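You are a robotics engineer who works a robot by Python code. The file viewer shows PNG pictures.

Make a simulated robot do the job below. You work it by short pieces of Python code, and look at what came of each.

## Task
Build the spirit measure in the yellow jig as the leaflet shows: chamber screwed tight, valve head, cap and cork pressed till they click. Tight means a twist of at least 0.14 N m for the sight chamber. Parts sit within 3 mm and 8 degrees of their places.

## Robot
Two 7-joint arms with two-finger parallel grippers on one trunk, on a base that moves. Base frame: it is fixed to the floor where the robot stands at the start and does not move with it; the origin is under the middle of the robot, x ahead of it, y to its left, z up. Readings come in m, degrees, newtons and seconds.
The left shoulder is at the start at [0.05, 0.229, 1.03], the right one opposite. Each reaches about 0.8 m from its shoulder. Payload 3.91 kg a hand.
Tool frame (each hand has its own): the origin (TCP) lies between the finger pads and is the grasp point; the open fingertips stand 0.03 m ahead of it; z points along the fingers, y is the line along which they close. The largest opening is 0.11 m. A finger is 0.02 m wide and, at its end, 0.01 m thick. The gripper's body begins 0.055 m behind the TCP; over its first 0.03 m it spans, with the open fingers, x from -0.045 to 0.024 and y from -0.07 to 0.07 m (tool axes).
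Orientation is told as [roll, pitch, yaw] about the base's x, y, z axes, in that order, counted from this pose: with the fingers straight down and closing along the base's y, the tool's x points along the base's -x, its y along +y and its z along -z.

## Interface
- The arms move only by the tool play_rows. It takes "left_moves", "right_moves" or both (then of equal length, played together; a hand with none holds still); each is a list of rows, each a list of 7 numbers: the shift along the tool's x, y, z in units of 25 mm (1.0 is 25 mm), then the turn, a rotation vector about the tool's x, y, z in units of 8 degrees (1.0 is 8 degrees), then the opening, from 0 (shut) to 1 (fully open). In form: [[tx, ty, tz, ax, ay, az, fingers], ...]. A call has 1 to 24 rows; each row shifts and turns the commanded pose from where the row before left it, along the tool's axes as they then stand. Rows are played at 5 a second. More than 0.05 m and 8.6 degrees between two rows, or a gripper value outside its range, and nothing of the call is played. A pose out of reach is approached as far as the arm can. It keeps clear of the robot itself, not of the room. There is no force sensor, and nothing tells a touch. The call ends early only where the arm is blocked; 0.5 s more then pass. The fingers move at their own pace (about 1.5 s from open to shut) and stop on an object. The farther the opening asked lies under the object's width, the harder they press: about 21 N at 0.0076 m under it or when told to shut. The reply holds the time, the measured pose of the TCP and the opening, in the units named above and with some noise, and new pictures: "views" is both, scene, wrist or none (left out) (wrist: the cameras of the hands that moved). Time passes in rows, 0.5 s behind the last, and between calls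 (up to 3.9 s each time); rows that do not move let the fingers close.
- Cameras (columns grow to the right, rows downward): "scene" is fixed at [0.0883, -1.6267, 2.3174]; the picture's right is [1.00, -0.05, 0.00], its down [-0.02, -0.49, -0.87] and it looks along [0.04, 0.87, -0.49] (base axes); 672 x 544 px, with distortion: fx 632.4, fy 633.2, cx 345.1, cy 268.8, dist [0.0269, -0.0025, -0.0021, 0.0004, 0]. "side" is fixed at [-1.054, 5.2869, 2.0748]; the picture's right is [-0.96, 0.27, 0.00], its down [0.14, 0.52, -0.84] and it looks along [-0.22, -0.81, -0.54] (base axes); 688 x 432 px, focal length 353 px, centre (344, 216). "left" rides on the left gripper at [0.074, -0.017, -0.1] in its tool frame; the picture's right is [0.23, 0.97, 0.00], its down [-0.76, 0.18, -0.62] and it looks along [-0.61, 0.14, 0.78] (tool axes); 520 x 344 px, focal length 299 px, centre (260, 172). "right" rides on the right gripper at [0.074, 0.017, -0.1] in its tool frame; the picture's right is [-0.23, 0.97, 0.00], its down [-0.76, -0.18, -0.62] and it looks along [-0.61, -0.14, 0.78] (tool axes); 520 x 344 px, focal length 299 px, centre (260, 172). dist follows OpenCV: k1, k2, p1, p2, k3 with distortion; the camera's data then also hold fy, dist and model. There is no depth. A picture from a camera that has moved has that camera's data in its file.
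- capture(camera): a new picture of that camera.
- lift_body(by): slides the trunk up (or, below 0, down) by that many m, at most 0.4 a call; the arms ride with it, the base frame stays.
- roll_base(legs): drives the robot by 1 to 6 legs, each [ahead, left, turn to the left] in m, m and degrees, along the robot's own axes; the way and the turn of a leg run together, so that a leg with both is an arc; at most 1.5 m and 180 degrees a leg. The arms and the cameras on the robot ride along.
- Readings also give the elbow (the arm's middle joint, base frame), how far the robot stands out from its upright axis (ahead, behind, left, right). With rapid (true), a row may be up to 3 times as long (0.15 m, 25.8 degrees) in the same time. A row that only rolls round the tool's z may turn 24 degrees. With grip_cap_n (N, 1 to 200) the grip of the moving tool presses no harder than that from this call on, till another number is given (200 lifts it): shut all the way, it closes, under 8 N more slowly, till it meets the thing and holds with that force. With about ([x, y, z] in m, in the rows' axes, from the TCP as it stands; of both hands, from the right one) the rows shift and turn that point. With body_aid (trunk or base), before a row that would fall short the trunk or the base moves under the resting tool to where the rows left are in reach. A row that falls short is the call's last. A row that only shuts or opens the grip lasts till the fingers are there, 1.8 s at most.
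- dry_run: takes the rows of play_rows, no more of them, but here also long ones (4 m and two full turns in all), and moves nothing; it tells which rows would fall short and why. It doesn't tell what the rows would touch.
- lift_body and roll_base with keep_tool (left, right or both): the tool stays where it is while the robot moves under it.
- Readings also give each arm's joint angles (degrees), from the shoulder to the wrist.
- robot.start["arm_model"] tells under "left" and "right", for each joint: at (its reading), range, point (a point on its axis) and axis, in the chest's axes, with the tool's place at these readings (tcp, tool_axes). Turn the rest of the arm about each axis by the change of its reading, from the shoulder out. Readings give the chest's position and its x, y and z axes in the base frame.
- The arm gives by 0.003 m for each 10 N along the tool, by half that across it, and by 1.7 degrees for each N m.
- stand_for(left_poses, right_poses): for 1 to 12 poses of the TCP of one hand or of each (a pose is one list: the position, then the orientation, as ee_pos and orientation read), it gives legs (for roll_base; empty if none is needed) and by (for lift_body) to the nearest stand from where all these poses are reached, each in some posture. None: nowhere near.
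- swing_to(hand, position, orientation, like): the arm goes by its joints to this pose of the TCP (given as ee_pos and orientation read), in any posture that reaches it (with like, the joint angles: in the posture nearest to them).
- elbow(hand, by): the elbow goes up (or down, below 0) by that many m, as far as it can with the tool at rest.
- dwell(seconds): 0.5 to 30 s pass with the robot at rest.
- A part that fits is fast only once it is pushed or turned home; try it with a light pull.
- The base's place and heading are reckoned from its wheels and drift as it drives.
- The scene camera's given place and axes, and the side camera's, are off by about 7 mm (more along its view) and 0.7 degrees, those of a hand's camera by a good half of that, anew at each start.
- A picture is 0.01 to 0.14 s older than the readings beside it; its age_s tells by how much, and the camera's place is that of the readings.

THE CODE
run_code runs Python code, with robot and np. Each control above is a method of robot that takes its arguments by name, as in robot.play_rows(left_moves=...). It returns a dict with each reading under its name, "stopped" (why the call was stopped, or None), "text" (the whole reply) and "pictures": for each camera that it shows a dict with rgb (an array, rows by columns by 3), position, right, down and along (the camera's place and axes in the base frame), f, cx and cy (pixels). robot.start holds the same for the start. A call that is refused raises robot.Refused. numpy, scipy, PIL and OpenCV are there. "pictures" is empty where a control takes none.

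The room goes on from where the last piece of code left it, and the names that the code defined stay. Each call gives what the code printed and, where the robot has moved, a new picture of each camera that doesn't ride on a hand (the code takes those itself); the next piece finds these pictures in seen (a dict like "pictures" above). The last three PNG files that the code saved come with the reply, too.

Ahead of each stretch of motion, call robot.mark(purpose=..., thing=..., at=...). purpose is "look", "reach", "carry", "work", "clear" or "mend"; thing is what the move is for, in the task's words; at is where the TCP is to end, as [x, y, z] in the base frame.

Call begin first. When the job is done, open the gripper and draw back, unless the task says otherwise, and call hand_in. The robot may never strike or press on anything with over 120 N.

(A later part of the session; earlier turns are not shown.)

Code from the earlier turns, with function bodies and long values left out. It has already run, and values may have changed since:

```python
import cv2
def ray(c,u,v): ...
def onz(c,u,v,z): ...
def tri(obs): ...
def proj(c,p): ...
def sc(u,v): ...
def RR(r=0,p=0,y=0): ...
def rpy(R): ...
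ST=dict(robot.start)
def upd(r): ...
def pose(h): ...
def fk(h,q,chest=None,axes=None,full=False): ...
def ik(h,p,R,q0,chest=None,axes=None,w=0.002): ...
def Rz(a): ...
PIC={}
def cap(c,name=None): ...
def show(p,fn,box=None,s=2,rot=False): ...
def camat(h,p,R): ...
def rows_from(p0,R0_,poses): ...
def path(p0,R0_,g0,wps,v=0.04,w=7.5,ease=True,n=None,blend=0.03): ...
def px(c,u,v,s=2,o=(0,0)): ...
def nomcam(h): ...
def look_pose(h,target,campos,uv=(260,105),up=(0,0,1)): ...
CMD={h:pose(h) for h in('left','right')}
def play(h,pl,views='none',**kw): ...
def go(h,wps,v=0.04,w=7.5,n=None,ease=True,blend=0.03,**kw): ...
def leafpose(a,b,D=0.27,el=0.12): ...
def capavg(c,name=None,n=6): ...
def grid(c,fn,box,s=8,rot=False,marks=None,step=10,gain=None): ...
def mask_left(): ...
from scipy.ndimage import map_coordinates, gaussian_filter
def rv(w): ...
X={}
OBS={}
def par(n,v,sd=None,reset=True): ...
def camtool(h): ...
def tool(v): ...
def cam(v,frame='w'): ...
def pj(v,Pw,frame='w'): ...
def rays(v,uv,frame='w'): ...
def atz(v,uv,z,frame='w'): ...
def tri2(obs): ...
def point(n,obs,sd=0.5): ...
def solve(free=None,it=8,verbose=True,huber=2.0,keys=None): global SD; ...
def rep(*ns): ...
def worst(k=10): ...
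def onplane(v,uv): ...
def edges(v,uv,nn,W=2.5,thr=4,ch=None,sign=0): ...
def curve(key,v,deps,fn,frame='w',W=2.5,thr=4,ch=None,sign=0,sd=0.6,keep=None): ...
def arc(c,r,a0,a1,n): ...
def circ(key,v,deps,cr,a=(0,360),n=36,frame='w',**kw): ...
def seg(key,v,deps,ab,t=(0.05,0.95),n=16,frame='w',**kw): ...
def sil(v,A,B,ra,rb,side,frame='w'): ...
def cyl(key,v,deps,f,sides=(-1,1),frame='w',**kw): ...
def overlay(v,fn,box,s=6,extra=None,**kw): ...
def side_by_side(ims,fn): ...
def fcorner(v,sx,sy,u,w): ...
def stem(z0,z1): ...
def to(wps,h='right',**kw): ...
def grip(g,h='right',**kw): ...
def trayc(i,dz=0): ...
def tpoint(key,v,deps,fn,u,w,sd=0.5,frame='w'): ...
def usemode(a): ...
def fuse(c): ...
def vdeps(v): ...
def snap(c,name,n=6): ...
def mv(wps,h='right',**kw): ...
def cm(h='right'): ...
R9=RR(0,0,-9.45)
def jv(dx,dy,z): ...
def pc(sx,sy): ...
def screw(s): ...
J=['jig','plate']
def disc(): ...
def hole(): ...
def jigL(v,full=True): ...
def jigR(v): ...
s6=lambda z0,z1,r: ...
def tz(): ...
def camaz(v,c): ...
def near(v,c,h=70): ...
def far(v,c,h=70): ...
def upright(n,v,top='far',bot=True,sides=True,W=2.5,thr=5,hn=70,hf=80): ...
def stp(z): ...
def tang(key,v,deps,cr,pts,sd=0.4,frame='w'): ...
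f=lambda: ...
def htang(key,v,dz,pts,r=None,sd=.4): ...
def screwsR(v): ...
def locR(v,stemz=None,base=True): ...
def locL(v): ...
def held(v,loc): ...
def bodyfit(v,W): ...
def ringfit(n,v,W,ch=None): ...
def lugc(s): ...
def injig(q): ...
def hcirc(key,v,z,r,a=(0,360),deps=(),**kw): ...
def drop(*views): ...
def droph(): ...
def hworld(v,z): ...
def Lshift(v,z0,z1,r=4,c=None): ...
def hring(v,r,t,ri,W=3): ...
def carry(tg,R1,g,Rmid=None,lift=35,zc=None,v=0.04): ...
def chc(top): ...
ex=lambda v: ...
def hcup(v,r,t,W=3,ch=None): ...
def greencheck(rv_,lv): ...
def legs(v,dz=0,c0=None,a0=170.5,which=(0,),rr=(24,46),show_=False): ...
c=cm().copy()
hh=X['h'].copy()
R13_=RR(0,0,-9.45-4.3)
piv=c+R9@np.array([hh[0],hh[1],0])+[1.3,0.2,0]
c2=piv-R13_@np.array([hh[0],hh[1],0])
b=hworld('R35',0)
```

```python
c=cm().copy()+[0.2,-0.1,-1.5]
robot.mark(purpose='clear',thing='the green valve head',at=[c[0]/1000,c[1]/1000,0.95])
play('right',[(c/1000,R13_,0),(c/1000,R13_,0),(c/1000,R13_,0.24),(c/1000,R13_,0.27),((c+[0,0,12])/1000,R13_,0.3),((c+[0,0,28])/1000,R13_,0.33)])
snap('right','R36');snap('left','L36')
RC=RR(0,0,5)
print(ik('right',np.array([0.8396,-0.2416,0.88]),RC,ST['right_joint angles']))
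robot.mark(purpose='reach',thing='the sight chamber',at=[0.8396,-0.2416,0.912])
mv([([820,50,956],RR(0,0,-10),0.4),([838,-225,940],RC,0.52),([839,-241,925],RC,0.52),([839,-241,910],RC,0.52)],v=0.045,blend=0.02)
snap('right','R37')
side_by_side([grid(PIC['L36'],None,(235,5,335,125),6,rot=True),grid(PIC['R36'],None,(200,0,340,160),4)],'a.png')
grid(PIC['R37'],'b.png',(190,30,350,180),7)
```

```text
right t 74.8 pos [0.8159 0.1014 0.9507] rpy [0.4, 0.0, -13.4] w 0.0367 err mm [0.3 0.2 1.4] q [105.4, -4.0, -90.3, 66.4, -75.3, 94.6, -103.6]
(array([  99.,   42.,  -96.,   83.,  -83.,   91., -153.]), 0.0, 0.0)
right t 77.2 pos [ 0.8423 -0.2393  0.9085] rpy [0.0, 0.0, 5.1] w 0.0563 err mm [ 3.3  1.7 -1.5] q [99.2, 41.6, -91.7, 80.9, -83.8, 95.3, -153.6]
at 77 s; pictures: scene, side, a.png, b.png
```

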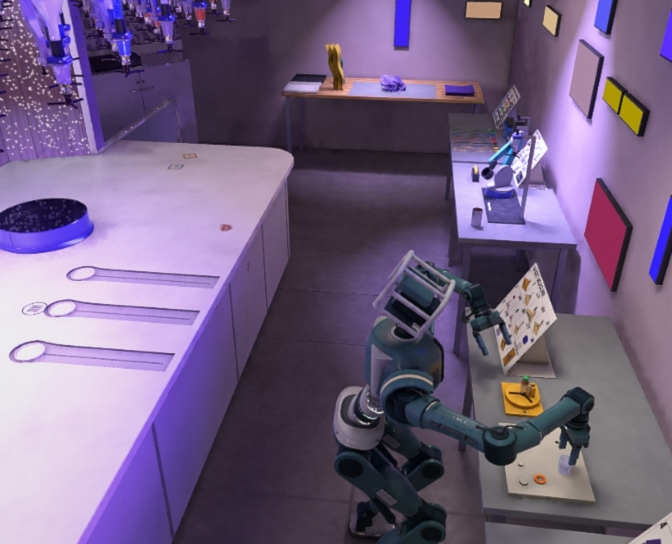

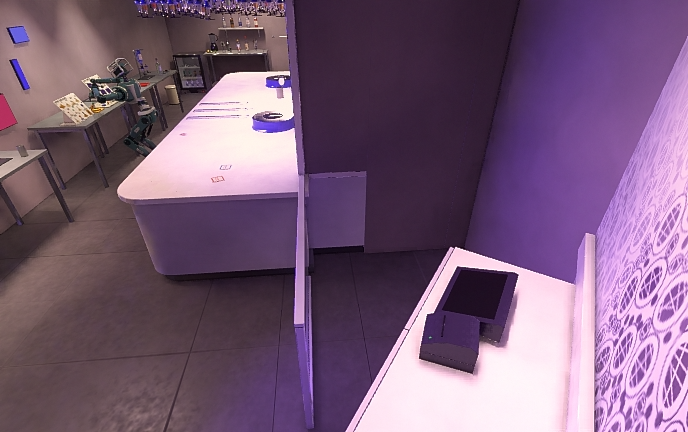

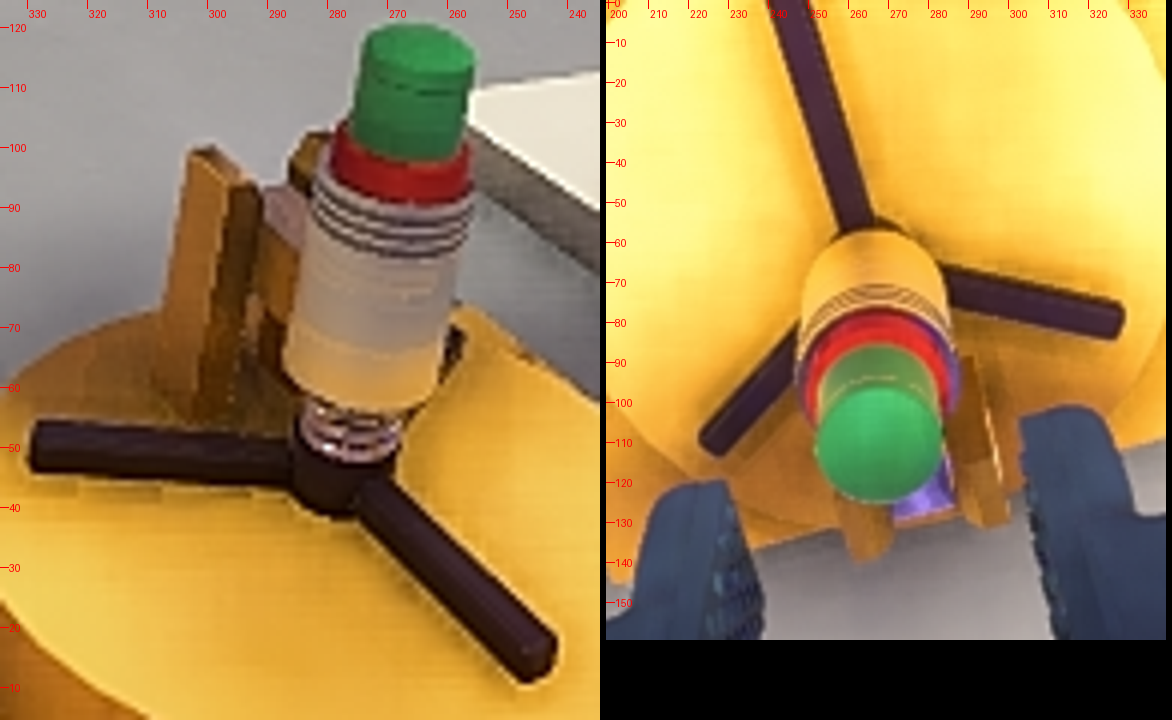

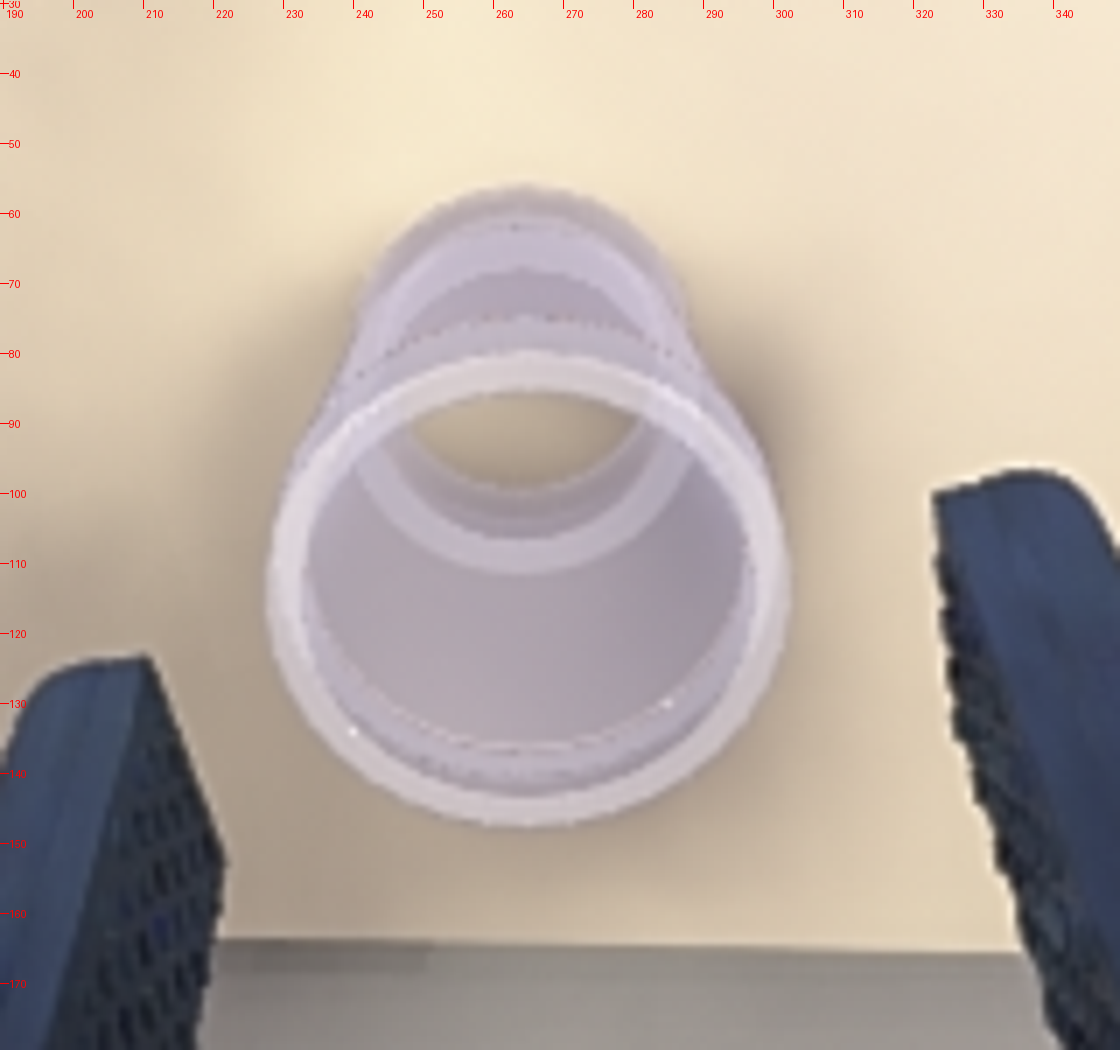

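```python
droph()
def okcol(v,dist=2.5):
    img=PIC[v]['rgb'].astype(float)
    def keep(uv):
        ok=np.ones(len(uv),bool)
        for du,dv in[(dist,0),(-dist,0),(0,dist),(0,-dist),(0,0)]:
            u=np.clip(np.round(uv[:,0]+du).astype(int),0,519);w=np.clip(np.round(uv[:,1]+dv).astype(int),0,343)
            c=img[w,u];ok&=(c[:,0]>120)&(c[:,0]>c[:,2]-8)
        return ok
    return keep
def locR2(v,rmask=24,zmask=(850,940),quiet=False):
    """place of the right camera from the jig, at any yaw"""
    vdeps(v);k0=okcol(v)
    for W in(3,2):
        hull=cv2.convexHull(np.vstack([pj(v,arc([*X['jig'][:2],z],rmask,0,360,24)[0]) for z in zmask]).astype(np.float32))
        keep=lambda uv:k0(uv)&np.array([cv2.pointPolygonTest(hull,(float(a),float(b)),False)<0 for a,b in uv])
        circ('discA',v,['jig'],disc,n=90,W=W,thr=5,keep=keep)
        cs=[(1,1),(1,-1),(-1,-1),(-1,1)];o,_=cam(v)
        for i in range(4):
            a,b=cs[i],cs[(i+1)%4];m=(pc(*a)+pc(*b))/2;nrm=m-X['jig'][:3];nrm[2]=0
            if (o-m)@nrm<0: seg('pe%d'%i,v,J,lambda a=a,b=b:(pc(*a),pc(*b)),t=(0.02,0.98),n=30,thr=15,W=W,keep=keep)
        for nm,s in(('sl',1),('sr',-1)):
            uv=pj(v,screw(s))[0]
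            if 8<uv[0]<511 and 8<uv[1]<200 and keep(uv[None]+np.array([[11,0],[-11,0],[0,11],[0,-11]])).all():
                circ(nm+'c',v,J+['scr'],lambda s=s:(*screw(s),X['scr'][0]),n=16,W=W,thr=15,ch=(1,0.5,-1.5))
        solve(free=['v_'+v],verbose=False)
    p,R=tool(v)
    if not quiet: print(v,'tool',p.round(2),rpy(R).round(2),'rel cmd',(p-PIC[v]['cmd'][0]*1000).round(2),'sd',SD['v_'+v][:3].round(2),'rms',[round(float(np.sqrt(np.mean(o[1]()**2))),1) for k,o in OBS.items() if k[-1]==v])
locR2('R36');locL('L36')
def dropp(*ps):
    for k in[k for k in OBS if any(p in OBS[k][0] for p in ps)]: OBS.pop(k)
def fitbody(rv_,lv,head=True):
    dropp('bj','tip','hd');par('hd',[*X['bj'][:2],891.7])
    for _ in range(2):
        circ('bjb',rv_,['bj'],lambda:(X['bj'][0],X['bj'][1],X['bj'][2]-33.5,12.54),a=near(rv_,X['bj'],70),n=12,W=2,thr=10)
        circ('bjb',lv,['bj'],lambda:(X['bj'][0],X['bj'][1],X['bj'][2]-33.5,12.54),a=near(lv,X['bj'],75),n=14,W=1.5,thr=10)
        cyl('bjs',lv,['bj'],lambda:([*X['bj'][:2],X['bj'][2]-30],[*X['bj'][:2],X['bj'][2]-3],12.54,12.54),n=12,W=1.5)
        if head:
            for v in(rv_,lv):
                circ('hdb',v,['hd'],lambda:(*X['hd'],8.68),a=near(v,X['hd'],65),n=10,W=1.5,thr=10)
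                circ('hdt',v,['hd'],lambda:(X['hd'][0],X['hd'][1],X['hd'][2]+15.14,8.68),a=far(v,X['hd'],80),n=12,W=1.5,thr=10)
            cyl('hds',lv,['hd'],lambda:(X['hd']+[0,0,2],X['hd']+[0,0,14],8.68,8.68),n=6,W=1.5)
        solve(free=['bj','hd'],verbose=False)
    rep('bj','hd')
fitbody('R36','L36');print('legs',legs('R36',0,X['bj'][:2]))
vdeps('R37');dropp('ch');par('chi',[18,13.3])
p,R=tool('R37')
tang('cht','R37',['ch','tray'],lambda:chc(1),[(227.5,114),(302.5,114),(265,147.8),(265,79.7)],1)
tang('chb','R37',['ch','tray'],lambda:chc(0),[(264.3,55.8),(246,64),(282,63.5)],1)
solve(free=['ch'],verbose=False)
dropp('ch')
for _ in range(2):
    circ('cht','R37',['ch','tray'],lambda:chc(1),a=far('R37',X['ch'],100),n=30,W=1.5,thr=6)
    circ('chtn','R37',['ch','tray'],lambda:chc(1),a=near('R37',X['ch'],30),n=8,W=1.5,thr=6)
    circ('chti','R37',['ch','chi','tray'],lambda:(*chc(1)[:3],X['chi'][0]),n=36,W=1.5,thr=6)
    for v in('R37','R27'): circ('chb',v,['ch','tray'],lambda:chc(0),a=near(v,X['ch'],60),n=16,W=2,thr=6)
    circ('chbi','R37',['ch','chi','tray'],lambda:(*chc(0)[:3],X['chi'][1]),a=far('R37',X['ch'],40),n=10,W=2,thr=4)
    circ('cht','R27',['ch','tray'],lambda:chc(1),a=(100,210),n=16,W=1.5,thr=6)
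    seg('te01','R37',['tray'],lambda:(trayc(0),trayc(1)),t=(0.5,0.72),n=16,thr=15,W=3)
    solve(free=['ch','chi','v_R37'],verbose=False)
rep('ch','chi','v_R37');p,R=tool('R37');print(p,rpy(R),cm(),X['ch'][:2]-p[:2])
side_by_side([overlay('R37',None,(215,45,315,175),7),overlay('L36',None,(245,45,295,125),10,rot=True)],'a.png');overlay('R36','b.png',(120,0,420,200),4)
```

```text
R36 tool [816.46 100.72 950.7 ] [  0.35  -0.05 -13.47] rel cmd [ 0.89 -0.47  1.35] sd [0.2  0.19 0.19] rms [0.2, 0.3, 0.1, 0.2, 0.2, 0.3]
L36 [-0.06  0.05 -0.13  0.    0.02  0.  ]
bj [814.04 102.05 884.84] +- [0.15 0.16 0.27]
hd [814.09 101.91 890.58] +- [0.12 0.12 0.17]
legs 171.75
ch [ 840.18 -241.6    16.86   51.51   20.85] +- [0.31 0.19 0.25 0.43 0.1 ]
chi [18.01 13.43] +- [0.12 0.28]
v_R37 [-0.72  0.16 -0.16 -0.01  0.05 -0.  ] +- [0.18 0.22 0.31 0.07 0.07 0.08]
[ 841.3903 -239.6922  908.7939] [0.047  0.0738 5.0542] [ 839. -241.  910.] [-1.2073 -1.907 ]
at 77 s; pictures: a.png, b.png
```

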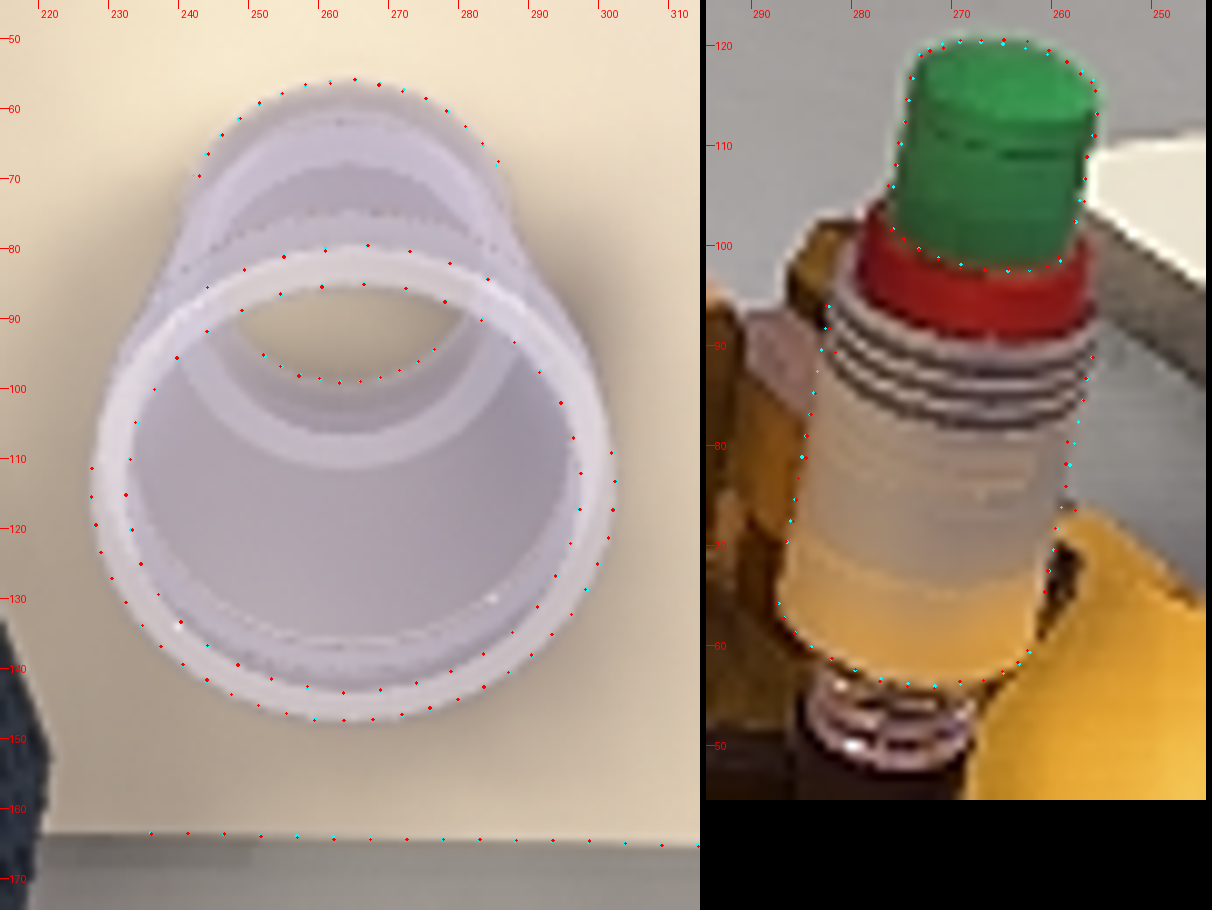

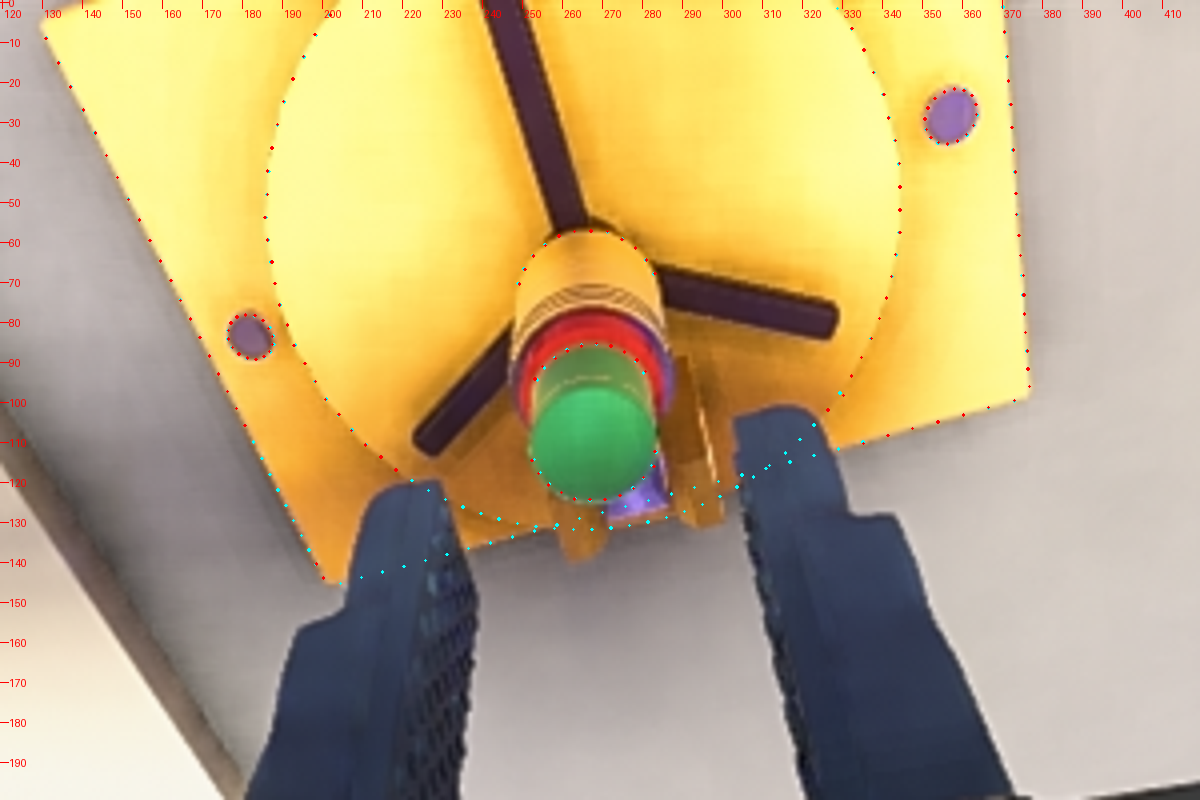

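```python
c=cm().copy();d=X['ch'][:2]-p[:2]
tgt=np.array([c[0]+d[0]+0.3,c[1]+d[1]+0.3,c[2]+(tz()+X['ch'][3]+13)-p[2]-0.4]);print(tgt)
robot.mark(purpose='reach',thing='the sight chamber',at=list(tgt/1000))
play('right',[(np.array([tgt[0],tgt[1],z])/1000,RC,g) for z,g in[(904,0.5),(892,0.48),(tgt[2]+2,0.46),(tgt[2],0.45)]]+[(tgt/1000,RC,0.25)]*4,grip_cap_n=12)
snap('right','R38');vdeps('R38')
p,R=tool('R38');zb=p[2]-tz();print(zb)
droph();par('h',[0,0,zb],[3,.5,.7])
CH=X['ch'].copy()
def hcham(v,W=2.5,bottom=True):
    hcirc('ht',v,-CH[3],CH[4],a=(140,230),n=16,W=W,thr=5);hcirc('htn',v,-CH[3],CH[4],a=(-20,45),n=10,W=W,thr=5)
    hcirc('hti',v,-CH[3],18.0,n=36,W=W,thr=5)
    if bottom: hcirc('hb',v,0,CH[2],a=(-40,60),n=14,W=W,thr=5)
for W in(2.5,1.5,1.5): hcham('R38',W);solve(free=['h'],verbose=False)
rep('h');hs=X['h'].copy()
overlay('R38','a.png',(195,55,345,200),7)
```

```text
[ 838.0927 -242.607   880.3648]
right t 79.7 pos [ 0.8406 -0.2426  0.8798] rpy [0.0, 0.1, 5.1] w 0.041 err mm [ 2.5  0.  -0.6] q [96.3, 42.6, -92.5, 82.5, -85.5, 92.3, -153.3]
64.68357489389143
h [-1.54  0.09 65.19] +- [0.16 0.09 0.27]
at 80 s; pictures: scene, side, a.png
```

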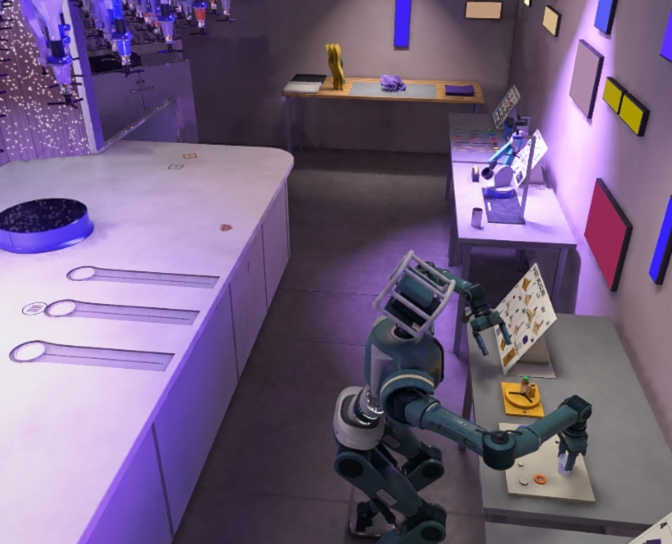

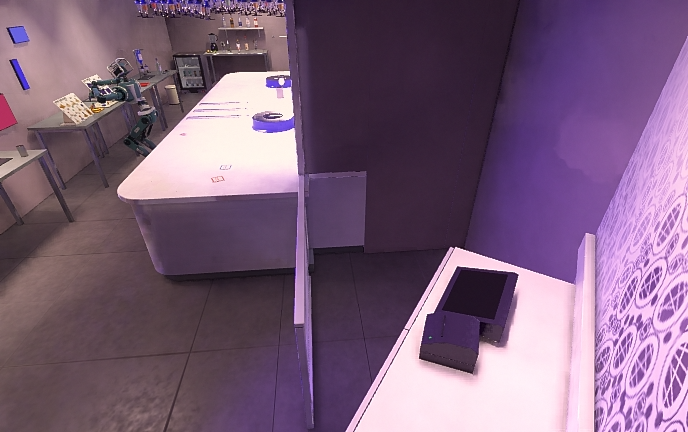

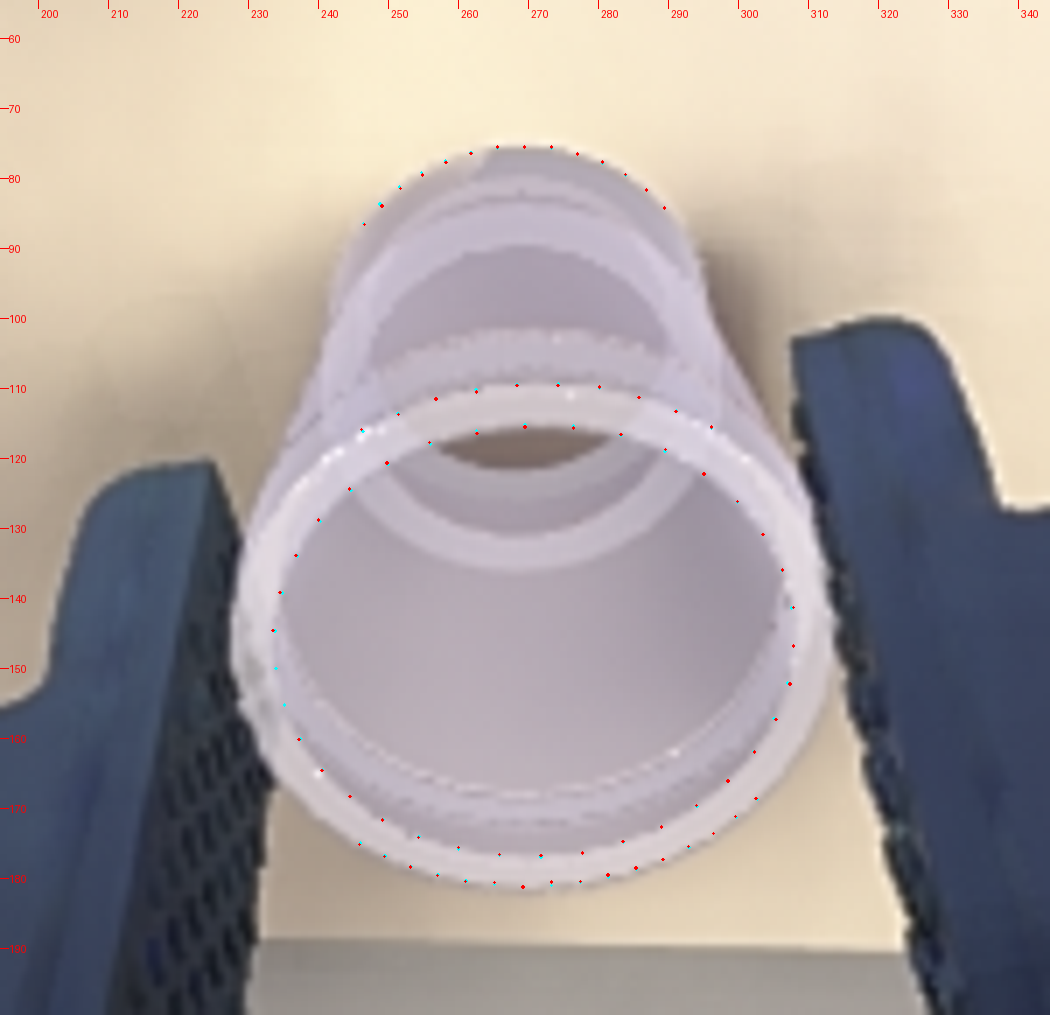

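```python
Y0=48;RS=RR(0,0,Y0)
BI=np.array([1.4,0.3,0.9])
tg=np.array([*X['bj'][:2],894.0])-RS@hs-BI;print(tg)
c=cm().copy();G=0.25
wps=[(c+[0,0,35],RC,G),(c+[-5,70,85],RR(0,0,14),G),(tg+[2,-35,30],RR(0,0,Y0-3),G),(tg+[0,0,26],RS,G),(tg,RS,G)]
pl=path(*CMD['right'],G,[(p_/1000,R_,g_) for p_,R_,g_ in wps],0.04,7.5,True,None,0.015)
pl=pl[:-2]+path(pl[-3][0],pl[-3][1],G,[((tg+[0,0,22])/1000,RS,G),(tg/1000,RS,G)],0.016,7.5,False,None,0.003)
for p_,R_,g_ in pl: print((p_*1000-tg).round(1),rpy(R_).round(1))
print(robot.dry_run(right_moves=rows_from(*CMD['right'],pl))['text'])
```

```text
[811.6711 100.5508 958.2871]
[  26.4 -343.2  -58.5] [0. 0. 5.]
[  25.1 -324.1  -29.3] [0.  0.  7.4]
[  22.8 -292.5   -6.7] [ 0.   0.  11.5]
[  20.2 -258.2    8.5] [ 0.  0. 16.]
[  17.  -219.5   12.2] [ 0.  0. 21.]
[  13.9 -180.9   16. ] [ 0.  0. 26.]
[  10.7 -142.3   19.7] [ 0.  0. 31.]
[   7.6 -103.6   23.4] [ 0.   0.  36.1]
[  4.4 -65.   27.1] [ 0.   0.  41.1]
[  1.5 -26.4  28.7] [ 0.   0.  45.7]
[  0.8 -14.4  25.7] [ 0.   0.  46.8]
[ 0.2 -2.6 22.6] [ 0.   0.  47.8]
[-0.  -0.  12.3] [ 0.  0. 48.]
[-0. -0.  0.] [ 0.  0. 48.]
every row is in reach
at 80 s; pictures: scene, side
```

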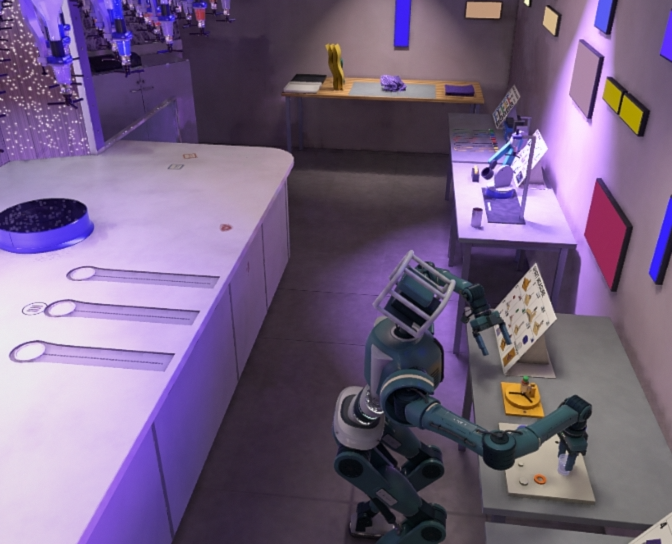

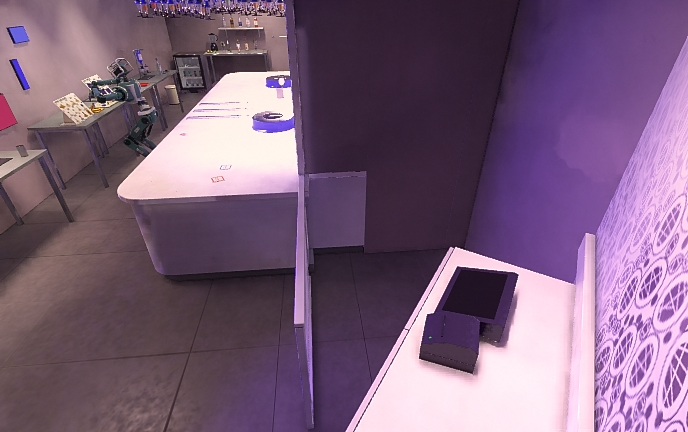

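```python
pl=pl[:-2]+[((tg+[0,0,z])/1000,RS,G) for z in(17,8,0)]
robot.mark(purpose='carry',thing='the sight chamber',at=[0.813,0.101,0.948])
play('right',pl)
snap('right','R39');snap('left','L39')
locR2('R39',24,(850,950));locL('L39')
droph();par('h',hs,[1,.5,.7])
for W in(2.5,1.5,1.5): hcham('R39',W);solve(free=['h'],verbose=False)
rep('h');print('bottom',hworld('R39',0),'body',X['bj'])
ex=np.vstack([pj('L39',arc(hworld('R39',z),r,0,360,36)[0]) for z,r in((0,CH[2]),(-CH[3],CH[4]))])
side_by_side([overlay('R39',None,(215,50,325,195),6),overlay('L39',None,(225,75,300,175),9,rot=True,extra=ex)],'a.png')
overlay('R39','b.png',(100,0,440,220),3)
```

```text
right t 83.3 pos [0.8128 0.1037 0.9559] rpy [-0.1, 0.0, 48.3] w 0.041 err mm [ 1.1  3.1 -2.4] q [103.7, -3.8, -86.4, 67.7, -78.4, 97.6, -163.7]
R39 tool [811.75 102.23 956.36] [-0.06  0.11 48.12] rel cmd [ 0.08  1.68 -1.93] sd [0.2  0.21 0.22] rms [0.3, 0.5, 0.9, 0.2, 0.2]
L39 [ 0.04  0.05 -0.1   0.    0.01  0.01]
h [-1.34  0.11 64.74] +- [0.16 0.09 0.27]
bottom [812.5383 103.1597 891.6149] body [814.0352 102.0492 884.843 ]
at 83 s; pictures: scene, side, a.png, b.png
```

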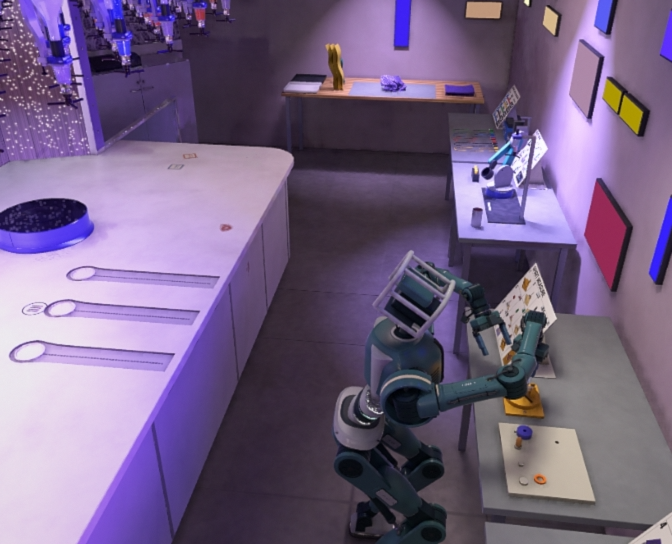

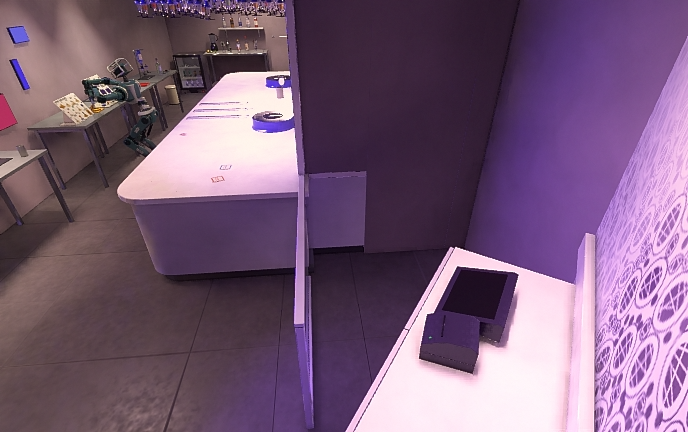

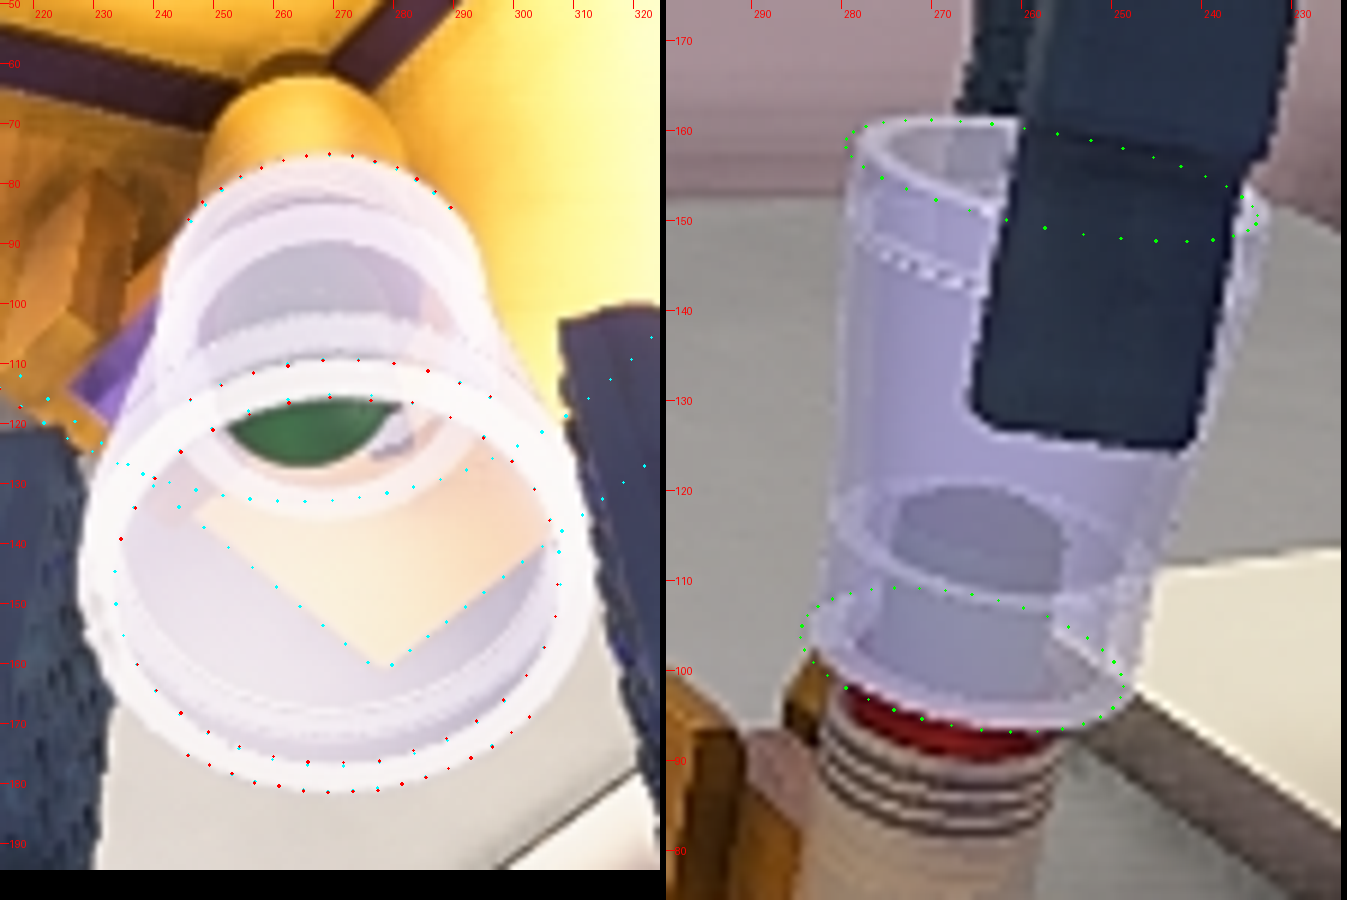

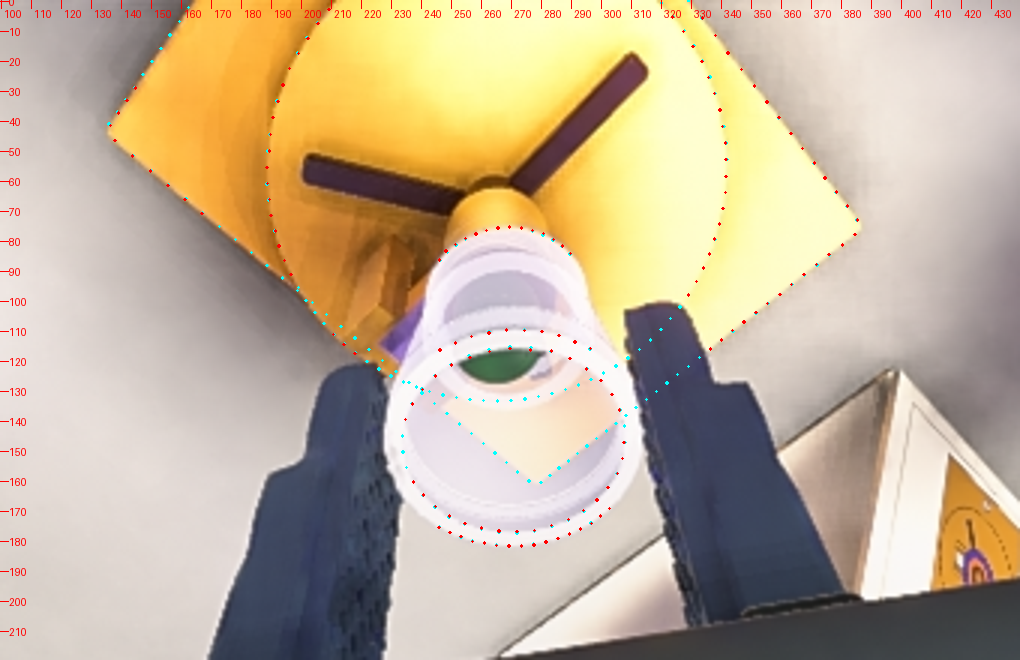

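```python
def chamL(rv_,lv,W=2):
    circ('hbl',lv,['h'],lambda:(*hworld(rv_,0),CH[2]),a=near(lv,X['bj'],70),n=14,W=W,thr=6)
    cyl('hs1',lv,['h'],lambda:(hworld(rv_,-1),hworld(rv_,-10),CH[2],CH[2]),n=6,W=W,thr=5)
    cyl('hs2',lv,['h'],lambda:(hworld(rv_,-45),hworld(rv_,-50.5),CH[4],CH[4]),n=5,W=W,thr=5)
    circ('htl',lv,['h'],lambda:(*hworld(rv_,-CH[3]),CH[4]),a=(-10,35),n=8,W=W,thr=6)
for W in(2,1.5): chamL('R39','L39',W);solve(free=['h'],verbose=False)
rep('h');b=hworld('R39',0);print('bottom',b,'body',X['bj'])
print('side view: chamber',Lshift('L39',892.5,901,CH[2],X['bj']),'top',Lshift('L39',937,942.5,CH[4],X['bj']),'body',Lshift('L39',855,880,12.54,X['bj']))
overlay('L39','a.png',(225,75,300,175),9,rot=True)
```

```text
h [-0.91  0.17 64.17] +- [0.07 0.09 0.12]
bottom [812.2033 102.8866 892.1815] body [814.0352 102.0492 884.843 ]
side view: chamber (array([-1.69, 16.77]), array([0.77, 0.63])) top (array([ 0.09, 19.6 ]), array([0.77, 0.63])) body (array([-0.04, 12.35]), array([0.77, 0.63]))
at 83 s; pictures: a.png
```

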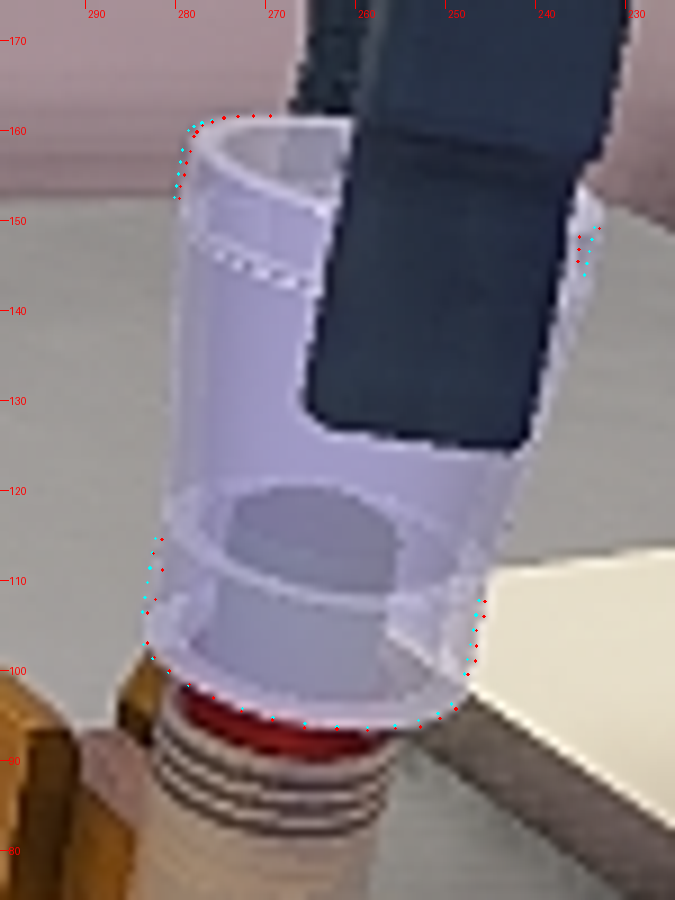

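```python
c=cm().copy();d=np.array([2.0,-0.5,0])
play('right',[((c+d*k+[0,0,z])/1000,RS,G) for k,z in[(.8,-1.5),(1,-5)]])
def chamcheck(rv_,lv,side=True):
    snap('right',rv_);snap('left',lv);locR2(rv_,24,(850,935));locL(lv)
    h0=X['h'].copy();droph();par('h',h0,[.5,.3,1])
    for W in(2,1.5):
        hcham(rv_,W)
        if side: chamL(rv_,lv,W)
        solve(free=['h'],verbose=False)
    b=hworld(rv_,0);print('in hand',X['h'].round(2),'bottom',b.round(2))
    print('side view: chamber',Lshift(lv,b[2]+1,b[2]+9,CH[2],X['bj'])[0],'body',Lshift(lv,855,870,12.54,X['bj'])[0])
    side_by_side([overlay(rv_,None,(200,40,340,195),5),overlay(lv,None,(225,35,315,170),7,rot=True)],'a.png')
    return b
b=chamcheck('R40','L40')
```

```text
right t 83.9 pos [0.8138 0.1005 0.9529] rpy [-0.1, 0.0, 48.2] w 0.041 err mm [ 0.1  0.4 -0.4] q [103.3, -3.8, -86.7, 67.3, -78.8, 97.2, -164.2]
R40 tool [814.09 100.91 953.34] [-0.13 -0.03 48.19] rel cmd [0.42 0.86 0.05] sd [0.2  0.21 0.23] rms [0.2, 0.2, 0.5, 0.2, 0.1]
L40 [ 0.03  0.05 -0.1   0.01  0.01  0.  ]
in hand [-0.96  0.18 64.2 ] bottom [814.73 101.67 889.13]
side view: chamber [-0.34 16.53] body [-0.07 12.48]
at 84 s; pictures: scene, side, a.png
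```

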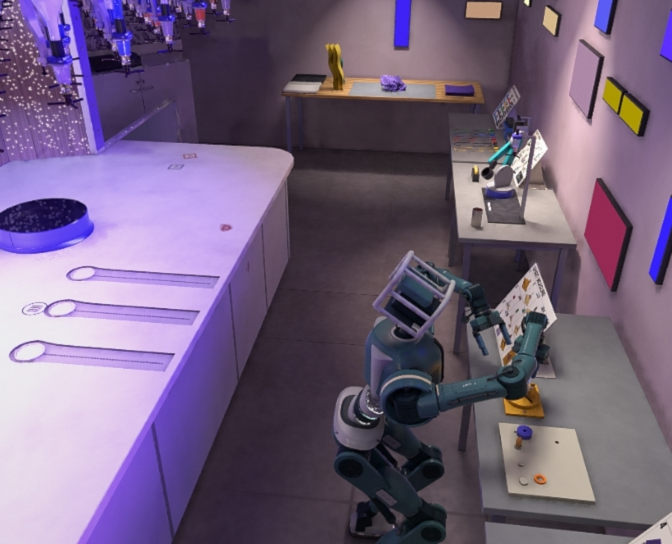

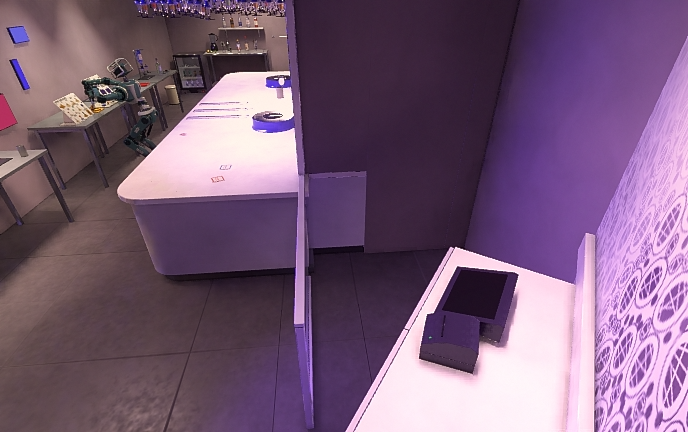

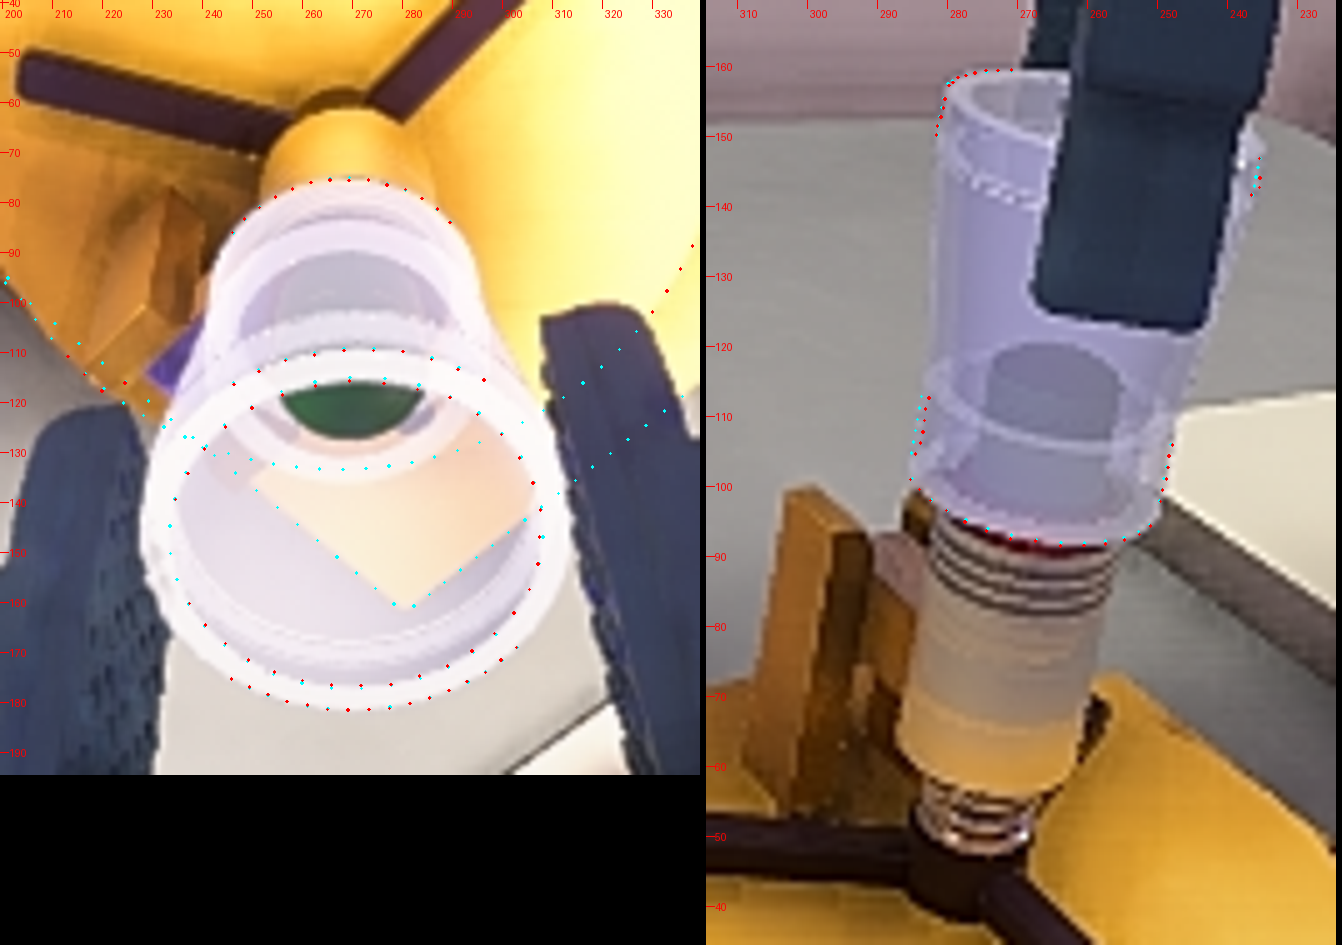

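```python
c=cm().copy();d=np.array([-0.5,0.45,0])
play('right',[((c+d*k+[0,0,z])/1000,RS,G) for k,z in[(1,-2),(1,-5),(1,-7.5),(1,-9.5)]])
b=chamcheck('R41','L41')
```

```text
right t 85.2 pos [0.8134 0.1018 0.9482] rpy [-0.1, -0.1, 48.2] w 0.041 err mm [0.2 1.3 4.4] q [102.7, -3.7, -86.9, 67.9, -79.2, 96.7, -163.9]
R41 tool [813.61 101.37 947.13] [-0.11 -0.06 48.24] rel cmd [0.44 0.87 3.34] sd [0.19 0.2  0.22] rms [0.3, 0.4, 0.3, 0.2, 0.2]
L41 [-0.06 -0.08  0.   -0.01  0.01 -0.  ]
in hand [-0.93  0.17 64.17] bottom [814.24 102.15 882.96]
side view: chamber [-0.56 16.49] body [-0.02 12.46]
at 85 s; pictures: scene, side, a.png
```

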